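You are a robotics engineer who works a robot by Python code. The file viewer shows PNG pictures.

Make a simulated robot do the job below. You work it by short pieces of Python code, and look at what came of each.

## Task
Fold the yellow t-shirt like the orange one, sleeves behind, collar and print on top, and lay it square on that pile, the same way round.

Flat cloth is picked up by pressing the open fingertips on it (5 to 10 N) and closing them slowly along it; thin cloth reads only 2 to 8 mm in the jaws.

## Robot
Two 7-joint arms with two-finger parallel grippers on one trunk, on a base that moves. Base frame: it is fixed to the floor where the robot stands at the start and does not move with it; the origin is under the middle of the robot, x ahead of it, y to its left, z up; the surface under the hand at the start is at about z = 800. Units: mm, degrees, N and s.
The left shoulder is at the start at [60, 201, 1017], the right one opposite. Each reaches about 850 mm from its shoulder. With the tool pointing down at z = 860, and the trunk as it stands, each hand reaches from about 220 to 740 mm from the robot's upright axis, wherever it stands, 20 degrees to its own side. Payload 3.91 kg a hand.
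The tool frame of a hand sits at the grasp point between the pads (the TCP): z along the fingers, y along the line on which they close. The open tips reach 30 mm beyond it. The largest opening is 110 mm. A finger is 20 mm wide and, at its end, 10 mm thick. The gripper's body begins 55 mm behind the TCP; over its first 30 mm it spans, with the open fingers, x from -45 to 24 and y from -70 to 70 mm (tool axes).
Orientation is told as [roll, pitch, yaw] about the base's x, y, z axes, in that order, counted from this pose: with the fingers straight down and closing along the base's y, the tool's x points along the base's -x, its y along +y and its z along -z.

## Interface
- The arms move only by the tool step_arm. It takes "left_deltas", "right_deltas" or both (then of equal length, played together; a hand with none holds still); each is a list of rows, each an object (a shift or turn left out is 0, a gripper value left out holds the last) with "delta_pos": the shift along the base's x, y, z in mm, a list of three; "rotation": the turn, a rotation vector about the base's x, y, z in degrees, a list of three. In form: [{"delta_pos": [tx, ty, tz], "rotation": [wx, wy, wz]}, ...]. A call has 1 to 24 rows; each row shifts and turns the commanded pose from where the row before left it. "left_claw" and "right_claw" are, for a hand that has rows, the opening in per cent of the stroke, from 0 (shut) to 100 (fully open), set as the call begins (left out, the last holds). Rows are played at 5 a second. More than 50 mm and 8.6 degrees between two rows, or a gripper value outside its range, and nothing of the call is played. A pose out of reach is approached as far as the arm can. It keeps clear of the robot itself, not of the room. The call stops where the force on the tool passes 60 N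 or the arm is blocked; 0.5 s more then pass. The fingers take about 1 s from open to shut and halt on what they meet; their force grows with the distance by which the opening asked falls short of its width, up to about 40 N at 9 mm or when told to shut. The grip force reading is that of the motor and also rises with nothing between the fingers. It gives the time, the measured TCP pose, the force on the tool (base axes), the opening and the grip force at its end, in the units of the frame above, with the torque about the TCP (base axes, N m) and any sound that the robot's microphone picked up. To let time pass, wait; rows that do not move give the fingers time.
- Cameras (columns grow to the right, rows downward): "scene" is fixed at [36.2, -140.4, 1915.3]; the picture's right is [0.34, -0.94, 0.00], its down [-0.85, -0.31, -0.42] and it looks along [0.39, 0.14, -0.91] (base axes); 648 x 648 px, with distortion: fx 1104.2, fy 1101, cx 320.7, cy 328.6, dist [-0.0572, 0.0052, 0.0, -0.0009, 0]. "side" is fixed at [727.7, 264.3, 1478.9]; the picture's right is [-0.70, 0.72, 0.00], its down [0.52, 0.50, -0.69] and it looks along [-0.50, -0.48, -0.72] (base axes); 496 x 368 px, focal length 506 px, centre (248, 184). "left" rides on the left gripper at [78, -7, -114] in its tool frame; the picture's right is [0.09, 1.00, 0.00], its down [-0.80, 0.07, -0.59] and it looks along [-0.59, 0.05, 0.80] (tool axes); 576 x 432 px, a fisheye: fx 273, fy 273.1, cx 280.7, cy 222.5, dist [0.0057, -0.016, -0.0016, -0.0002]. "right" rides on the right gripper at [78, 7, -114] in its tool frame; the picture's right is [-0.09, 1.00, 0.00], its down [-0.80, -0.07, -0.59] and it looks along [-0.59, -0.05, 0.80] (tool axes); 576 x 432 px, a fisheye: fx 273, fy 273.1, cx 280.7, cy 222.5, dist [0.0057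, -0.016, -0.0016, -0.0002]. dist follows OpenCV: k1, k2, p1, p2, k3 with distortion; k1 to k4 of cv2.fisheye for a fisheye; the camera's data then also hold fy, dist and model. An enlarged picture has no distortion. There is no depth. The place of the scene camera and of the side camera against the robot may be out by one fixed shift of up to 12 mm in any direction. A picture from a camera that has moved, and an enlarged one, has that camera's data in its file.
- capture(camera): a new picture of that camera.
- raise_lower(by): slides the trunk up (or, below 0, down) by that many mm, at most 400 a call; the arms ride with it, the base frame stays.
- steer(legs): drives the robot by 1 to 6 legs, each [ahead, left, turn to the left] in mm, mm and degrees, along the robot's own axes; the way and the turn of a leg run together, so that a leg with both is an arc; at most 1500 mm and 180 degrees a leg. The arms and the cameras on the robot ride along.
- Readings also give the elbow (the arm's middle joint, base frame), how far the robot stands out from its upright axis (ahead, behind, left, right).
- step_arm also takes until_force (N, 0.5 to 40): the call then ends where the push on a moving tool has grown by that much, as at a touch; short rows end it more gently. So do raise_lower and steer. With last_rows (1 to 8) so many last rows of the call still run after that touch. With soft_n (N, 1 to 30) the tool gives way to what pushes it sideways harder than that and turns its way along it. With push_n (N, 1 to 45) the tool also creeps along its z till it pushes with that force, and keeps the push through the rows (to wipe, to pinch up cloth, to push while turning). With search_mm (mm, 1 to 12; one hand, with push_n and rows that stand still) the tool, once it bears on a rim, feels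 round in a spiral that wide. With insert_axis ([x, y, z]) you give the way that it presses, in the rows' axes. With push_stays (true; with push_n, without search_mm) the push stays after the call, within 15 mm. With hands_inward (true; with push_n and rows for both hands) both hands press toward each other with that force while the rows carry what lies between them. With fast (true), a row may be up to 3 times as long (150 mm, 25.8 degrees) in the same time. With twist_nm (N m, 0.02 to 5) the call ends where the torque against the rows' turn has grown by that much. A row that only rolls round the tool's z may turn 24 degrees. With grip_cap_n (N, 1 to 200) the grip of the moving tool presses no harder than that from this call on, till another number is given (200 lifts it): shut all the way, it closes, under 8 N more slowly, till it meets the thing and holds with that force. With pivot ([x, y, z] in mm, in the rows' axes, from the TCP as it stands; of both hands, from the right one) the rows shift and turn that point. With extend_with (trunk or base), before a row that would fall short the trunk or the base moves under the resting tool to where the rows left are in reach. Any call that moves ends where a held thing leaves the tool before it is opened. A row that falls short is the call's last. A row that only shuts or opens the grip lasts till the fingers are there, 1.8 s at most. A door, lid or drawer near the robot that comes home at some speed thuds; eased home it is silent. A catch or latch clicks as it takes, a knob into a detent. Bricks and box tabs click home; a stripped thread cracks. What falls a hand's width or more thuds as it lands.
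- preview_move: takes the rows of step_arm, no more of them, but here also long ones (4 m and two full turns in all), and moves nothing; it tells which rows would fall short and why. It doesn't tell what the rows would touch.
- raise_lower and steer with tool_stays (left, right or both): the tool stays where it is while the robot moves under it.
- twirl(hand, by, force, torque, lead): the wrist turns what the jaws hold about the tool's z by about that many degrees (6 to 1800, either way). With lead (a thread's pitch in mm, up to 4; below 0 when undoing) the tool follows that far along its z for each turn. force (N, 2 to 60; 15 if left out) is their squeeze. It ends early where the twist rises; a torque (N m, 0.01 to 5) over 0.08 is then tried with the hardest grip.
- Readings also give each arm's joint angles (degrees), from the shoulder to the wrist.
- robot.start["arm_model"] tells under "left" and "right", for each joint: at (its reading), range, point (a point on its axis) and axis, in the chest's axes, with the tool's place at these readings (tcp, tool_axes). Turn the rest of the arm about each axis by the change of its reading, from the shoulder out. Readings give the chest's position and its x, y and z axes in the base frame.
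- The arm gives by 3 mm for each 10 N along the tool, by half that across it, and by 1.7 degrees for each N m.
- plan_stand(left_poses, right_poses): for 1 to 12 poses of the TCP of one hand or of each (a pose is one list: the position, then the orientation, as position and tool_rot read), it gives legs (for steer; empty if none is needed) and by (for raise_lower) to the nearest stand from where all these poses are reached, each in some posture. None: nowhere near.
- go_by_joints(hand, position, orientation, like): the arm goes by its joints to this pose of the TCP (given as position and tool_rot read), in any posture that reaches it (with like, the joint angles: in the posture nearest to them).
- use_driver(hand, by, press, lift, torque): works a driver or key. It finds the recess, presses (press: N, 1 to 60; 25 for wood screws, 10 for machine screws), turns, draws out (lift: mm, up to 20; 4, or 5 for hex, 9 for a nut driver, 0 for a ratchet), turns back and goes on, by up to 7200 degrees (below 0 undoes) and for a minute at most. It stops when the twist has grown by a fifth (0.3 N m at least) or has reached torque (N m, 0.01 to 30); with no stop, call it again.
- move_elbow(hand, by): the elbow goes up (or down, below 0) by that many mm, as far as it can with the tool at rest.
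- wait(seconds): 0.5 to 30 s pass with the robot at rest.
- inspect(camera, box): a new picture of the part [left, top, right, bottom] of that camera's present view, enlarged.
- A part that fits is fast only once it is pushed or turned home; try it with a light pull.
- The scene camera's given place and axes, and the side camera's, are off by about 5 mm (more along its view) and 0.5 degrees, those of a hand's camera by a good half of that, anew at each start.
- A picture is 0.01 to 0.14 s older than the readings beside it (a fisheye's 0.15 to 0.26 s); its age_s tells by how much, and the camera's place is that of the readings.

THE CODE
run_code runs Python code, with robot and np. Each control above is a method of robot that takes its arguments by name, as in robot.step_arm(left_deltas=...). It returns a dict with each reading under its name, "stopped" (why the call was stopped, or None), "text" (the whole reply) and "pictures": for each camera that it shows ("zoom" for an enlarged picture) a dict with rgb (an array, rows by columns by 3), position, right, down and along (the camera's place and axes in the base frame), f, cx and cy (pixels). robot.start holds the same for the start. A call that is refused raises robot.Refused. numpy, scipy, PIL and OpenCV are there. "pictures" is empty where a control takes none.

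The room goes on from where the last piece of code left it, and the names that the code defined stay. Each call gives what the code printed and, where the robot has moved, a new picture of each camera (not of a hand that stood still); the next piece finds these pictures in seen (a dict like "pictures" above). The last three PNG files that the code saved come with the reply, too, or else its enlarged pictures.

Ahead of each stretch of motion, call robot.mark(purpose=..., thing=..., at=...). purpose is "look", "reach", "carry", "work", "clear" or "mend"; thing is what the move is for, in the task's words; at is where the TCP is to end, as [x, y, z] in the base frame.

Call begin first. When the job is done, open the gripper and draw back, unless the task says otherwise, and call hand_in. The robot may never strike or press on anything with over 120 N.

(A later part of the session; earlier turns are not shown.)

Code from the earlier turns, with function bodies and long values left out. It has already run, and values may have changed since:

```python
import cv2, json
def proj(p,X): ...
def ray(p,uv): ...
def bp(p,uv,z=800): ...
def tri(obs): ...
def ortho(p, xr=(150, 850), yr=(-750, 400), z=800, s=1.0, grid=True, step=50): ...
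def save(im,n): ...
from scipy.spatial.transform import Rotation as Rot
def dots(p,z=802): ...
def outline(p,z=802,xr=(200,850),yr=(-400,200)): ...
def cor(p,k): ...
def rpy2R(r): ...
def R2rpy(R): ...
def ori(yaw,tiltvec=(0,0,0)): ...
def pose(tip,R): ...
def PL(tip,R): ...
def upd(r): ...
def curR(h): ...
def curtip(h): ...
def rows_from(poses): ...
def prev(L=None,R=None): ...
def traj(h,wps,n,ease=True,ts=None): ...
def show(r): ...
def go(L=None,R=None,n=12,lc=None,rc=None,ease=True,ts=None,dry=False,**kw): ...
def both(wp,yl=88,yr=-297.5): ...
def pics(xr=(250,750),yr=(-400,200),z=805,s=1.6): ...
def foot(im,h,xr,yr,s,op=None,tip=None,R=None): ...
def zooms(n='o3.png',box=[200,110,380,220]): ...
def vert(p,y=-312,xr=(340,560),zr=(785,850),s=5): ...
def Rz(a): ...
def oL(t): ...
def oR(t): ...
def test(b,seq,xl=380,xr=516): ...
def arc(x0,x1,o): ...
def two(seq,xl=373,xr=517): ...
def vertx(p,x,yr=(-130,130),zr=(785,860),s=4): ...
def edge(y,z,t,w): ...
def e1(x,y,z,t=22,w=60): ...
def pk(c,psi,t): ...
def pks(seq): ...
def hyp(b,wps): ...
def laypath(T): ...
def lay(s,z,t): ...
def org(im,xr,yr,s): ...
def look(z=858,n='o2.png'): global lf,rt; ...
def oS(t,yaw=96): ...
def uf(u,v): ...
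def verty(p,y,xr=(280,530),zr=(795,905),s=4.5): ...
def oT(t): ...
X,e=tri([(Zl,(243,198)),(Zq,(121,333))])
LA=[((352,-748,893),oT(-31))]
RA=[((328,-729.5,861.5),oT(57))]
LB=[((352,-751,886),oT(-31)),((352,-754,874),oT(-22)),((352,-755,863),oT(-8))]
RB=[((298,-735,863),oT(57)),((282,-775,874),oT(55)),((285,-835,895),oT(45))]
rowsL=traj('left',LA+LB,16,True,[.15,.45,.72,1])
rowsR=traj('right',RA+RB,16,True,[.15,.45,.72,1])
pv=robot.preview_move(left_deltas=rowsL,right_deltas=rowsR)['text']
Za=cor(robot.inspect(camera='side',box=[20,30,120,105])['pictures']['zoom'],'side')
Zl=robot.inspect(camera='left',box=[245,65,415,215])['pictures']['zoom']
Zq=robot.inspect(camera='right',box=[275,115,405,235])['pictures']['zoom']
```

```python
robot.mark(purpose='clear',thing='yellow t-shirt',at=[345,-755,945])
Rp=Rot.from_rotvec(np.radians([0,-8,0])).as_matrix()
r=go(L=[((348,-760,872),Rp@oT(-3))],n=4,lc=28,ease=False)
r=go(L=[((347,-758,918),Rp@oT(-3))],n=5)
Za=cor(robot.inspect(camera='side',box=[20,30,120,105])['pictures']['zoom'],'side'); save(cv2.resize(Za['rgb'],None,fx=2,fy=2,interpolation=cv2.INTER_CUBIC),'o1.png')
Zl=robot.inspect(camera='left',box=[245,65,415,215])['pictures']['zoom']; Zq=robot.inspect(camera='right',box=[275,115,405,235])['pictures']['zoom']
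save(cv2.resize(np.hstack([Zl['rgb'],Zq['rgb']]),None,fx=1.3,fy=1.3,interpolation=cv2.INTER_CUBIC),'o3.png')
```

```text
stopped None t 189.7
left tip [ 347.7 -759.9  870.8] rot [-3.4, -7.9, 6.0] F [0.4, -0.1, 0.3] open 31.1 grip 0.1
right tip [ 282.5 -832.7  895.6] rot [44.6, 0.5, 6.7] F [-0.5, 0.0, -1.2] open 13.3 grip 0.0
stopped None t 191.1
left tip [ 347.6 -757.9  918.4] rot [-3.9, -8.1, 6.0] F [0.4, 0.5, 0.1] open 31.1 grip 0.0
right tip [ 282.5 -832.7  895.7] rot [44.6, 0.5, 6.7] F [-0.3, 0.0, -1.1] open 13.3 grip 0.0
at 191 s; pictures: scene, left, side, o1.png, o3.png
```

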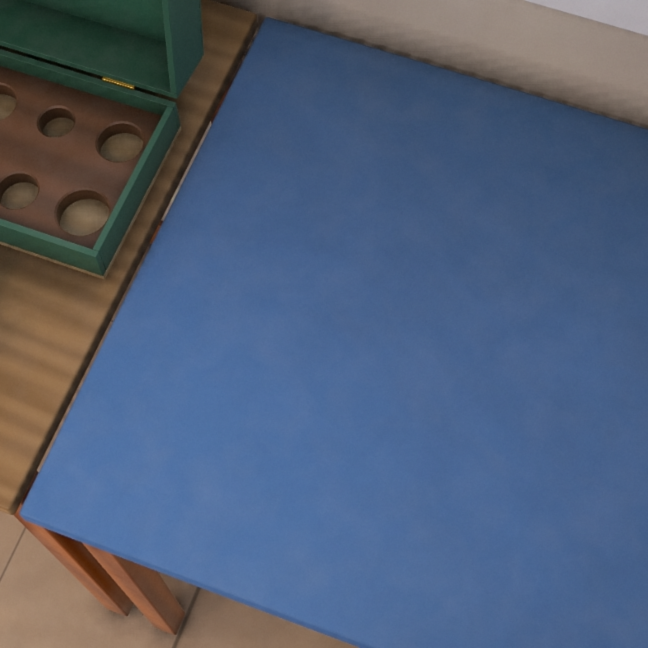

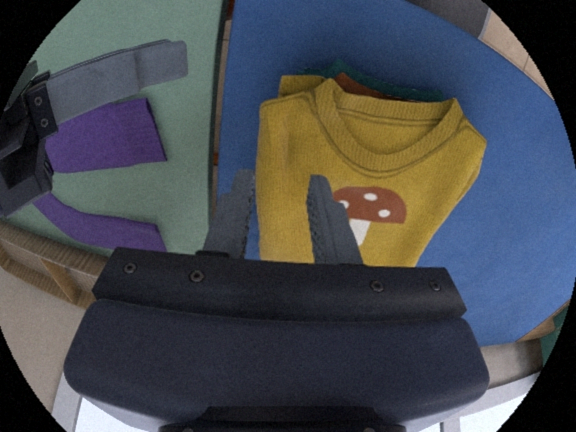

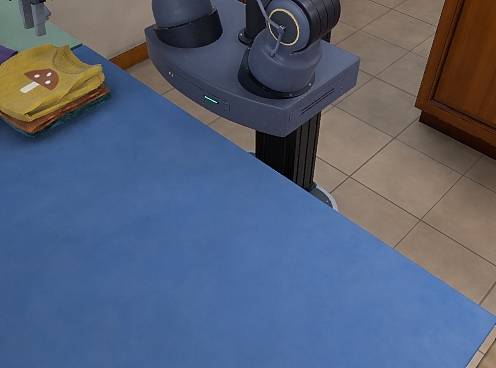

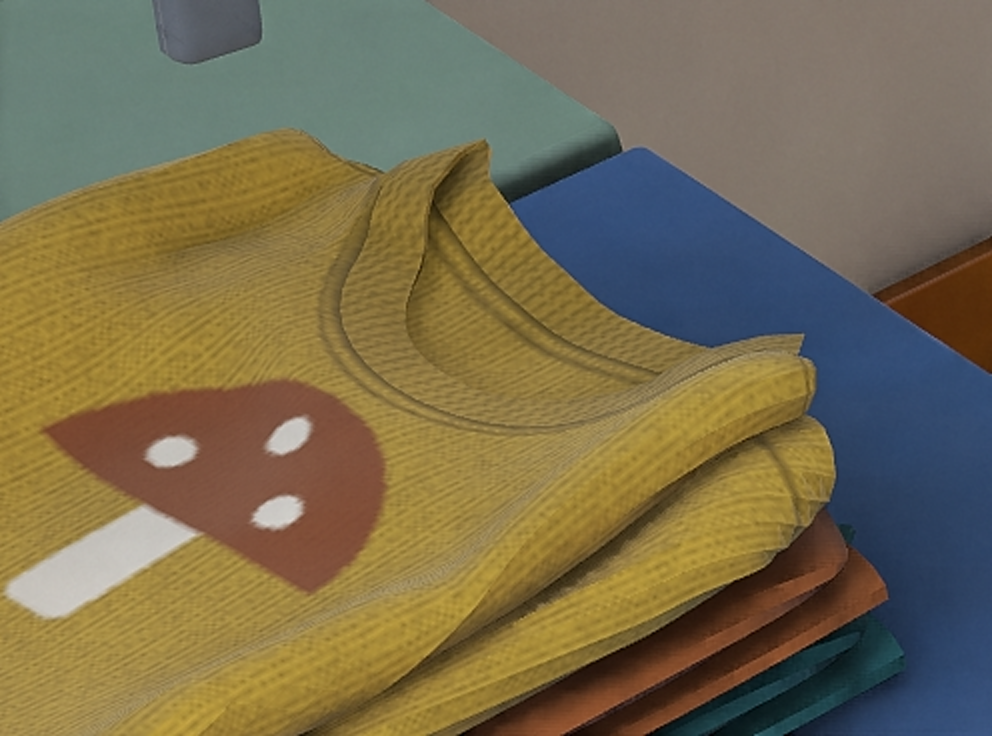

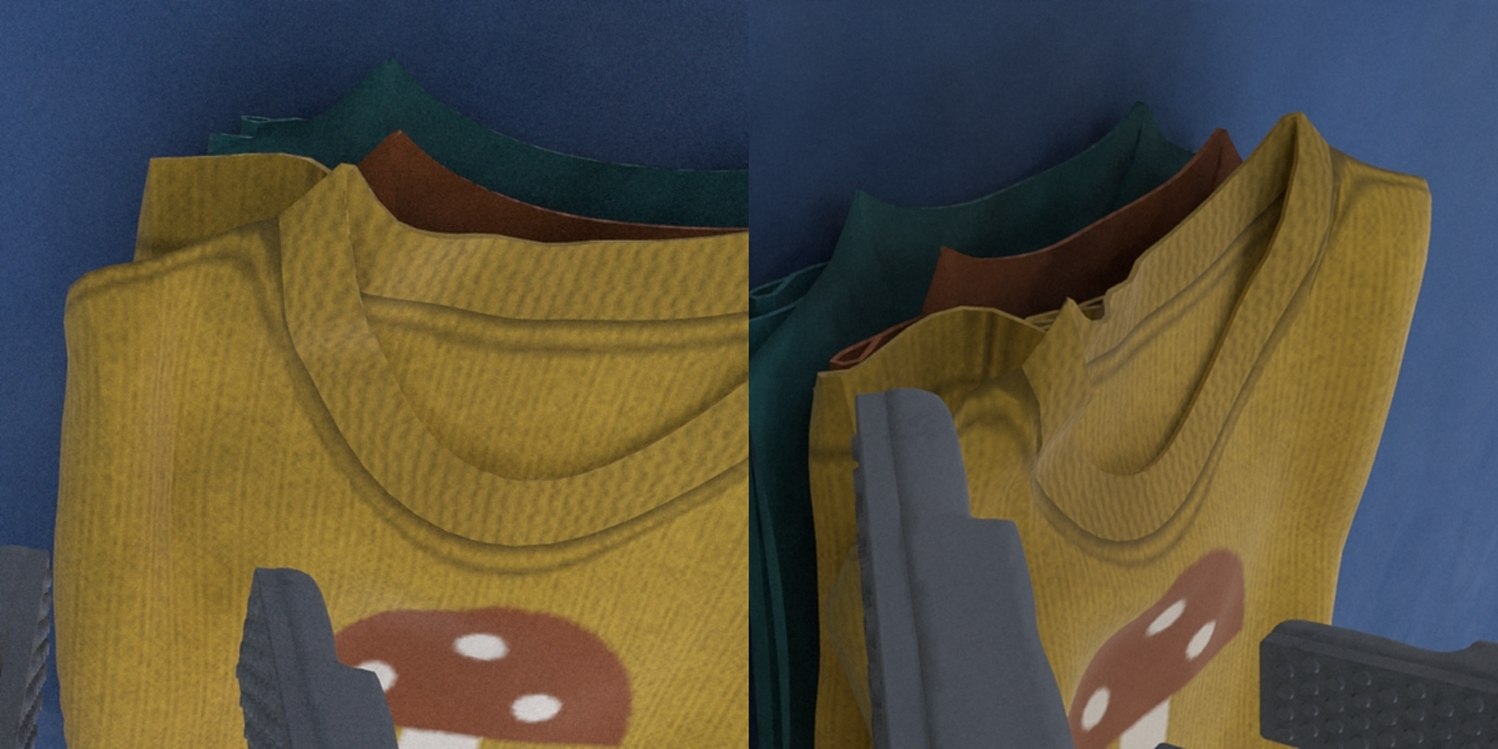

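```python
for n,a,l in [('shR',(295,130),(70,290)),('tipR',(487,141),(346,166))]:
    X,e=tri([(Za,np.array(a)/2),(Zl,np.array(l)/1.3)]); print(n,X.round(1),np.round(e,1))
lf=robot.capture(camera='left')['pictures']['left']; rt=robot.capture(camera='right')['pictures']['right']
for n,o in [('tipL',[(Za,np.array((803,335))/2),(Zq,np.array((1297-749,113))/1.3),(lf,(456,99))]),('shL',[(Za,np.array((812,365))/2),(Zq,np.array((1428-749,180))/1.3),(lf,(486,143))]),('dotM',[(Za,np.array((289,436))/2),(Zl,np.array((480,647))/1.3)]),('hemR',[(Zl,np.array((151,158))/1.3),(Zq,np.array((819-749,372))/1.3)]),('orange tipR',[(Zl,np.array((400,131))/1.3),(Zq,np.array((942-749,247))/1.3)])]:
    X,e=tri(o); print(n,X.round(1),np.round(e,1))
look(860)
```

```text
shR [ 316.6 -779.8  868.1] [1.3 1.3]
tipR [ 288.7 -739.1  869.9] [0.1 0.1]
tipL [ 273.5 -639.   856.2] [0.4 0.8 0.7]
shL [ 291.5 -603.7  872.7] [0.7 1.1 1.3]
dotM [ 379.6 -675.6  862.7] [0.1 0.1]
hemR [ 300.8 -770.9  842.7] [0.1 0.1]
orange tipR [ 289.7 -725.8  832.1] [0.3 0.3]
at 191 s; pictures: o2.png
```

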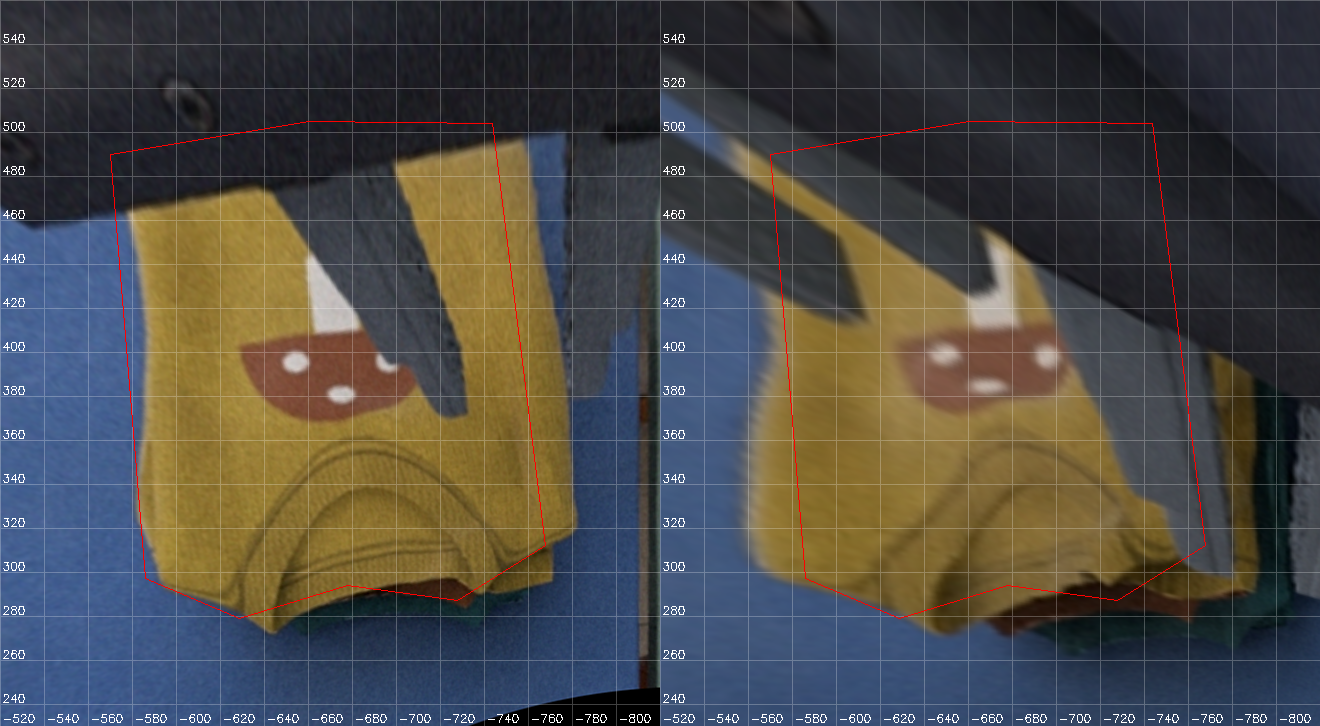

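```python
Lw=[((355,-700,990),oT(-3)),((365,-610,1080),ori(3))]
Rw=[((300,-845,980),oT(25)),((345,-840,1080),ori(3))]
go(Lw,Rw,n=13,dry=True)
robot.mark(purpose='clear',thing='yellow t-shirt on the pile',at=[365,-610,1110])
r=go(Lw,Rw,n=13,lc=100,rc=100)
Za=cor(robot.inspect(camera='side',box=[0,20,160,140])['pictures']['zoom'],'side'); save(cv2.resize(Za['rgb'],None,fx=2,fy=2,interpolation=cv2.INTER_CUBIC),'o1.png')
look(855)
```

```text
max step [(np.float64(21.0), np.float64(1.8)), (np.float64(19.5), np.float64(4.4))]
every row is in reach
stopped None t 194.3
left tip [ 364.9 -610.2 1080.3] rot [-0.1, -0.1, 3.1] F [0.4, 0.1, 0.3] open 109.9 grip 0.0
right tip [ 345.1 -839.9 1080.3] rot [0.1, -0.3, 3.3] F [-0.1, 0.4, -0.2] open 109.5 grip 0.0
at 194 s; pictures: scene, right, left, side, o1.png, o2.png
```

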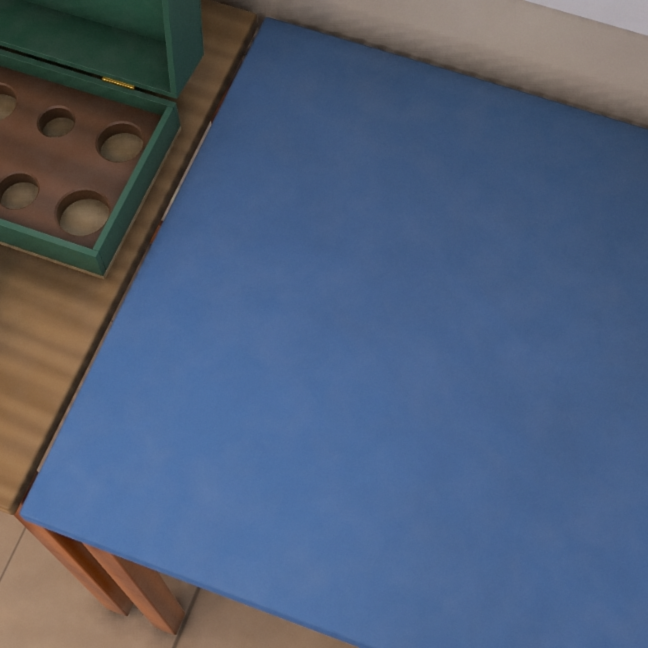

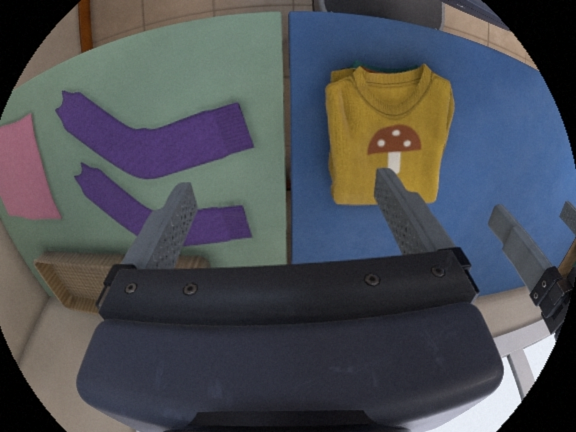

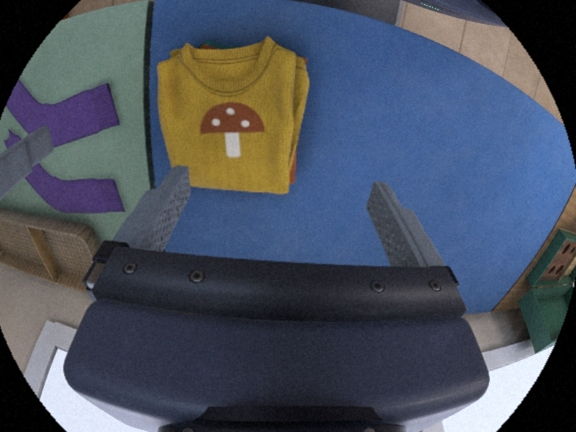

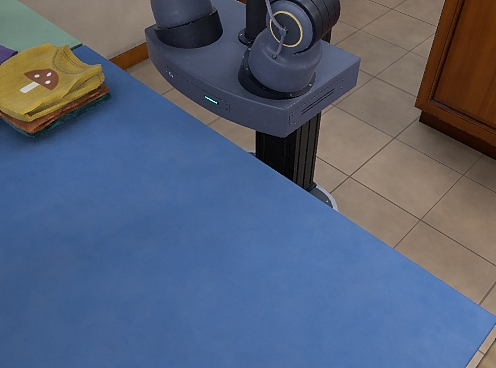

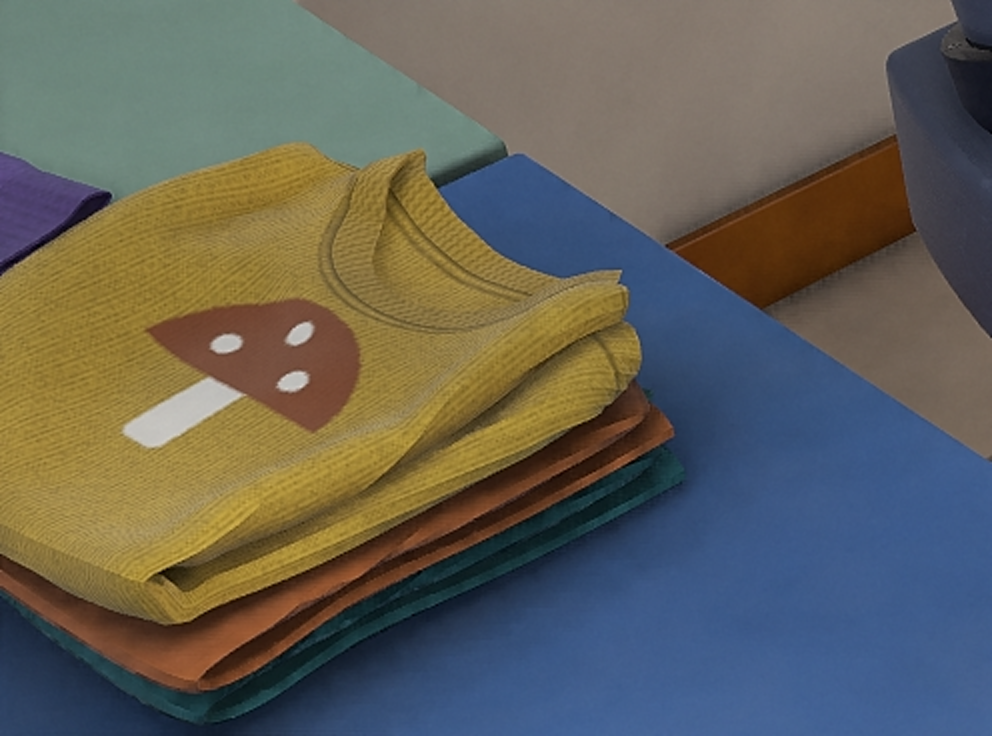

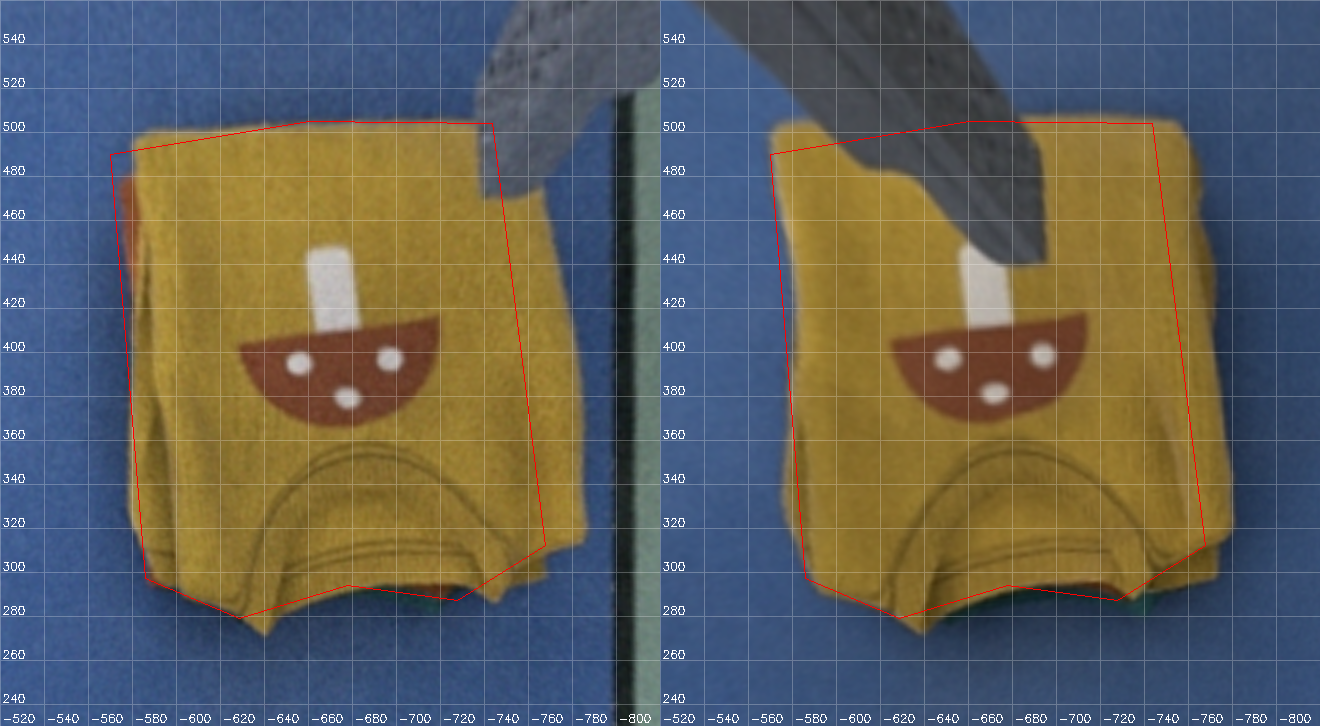

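Request:
hand_in()

```text
Handed in.
```

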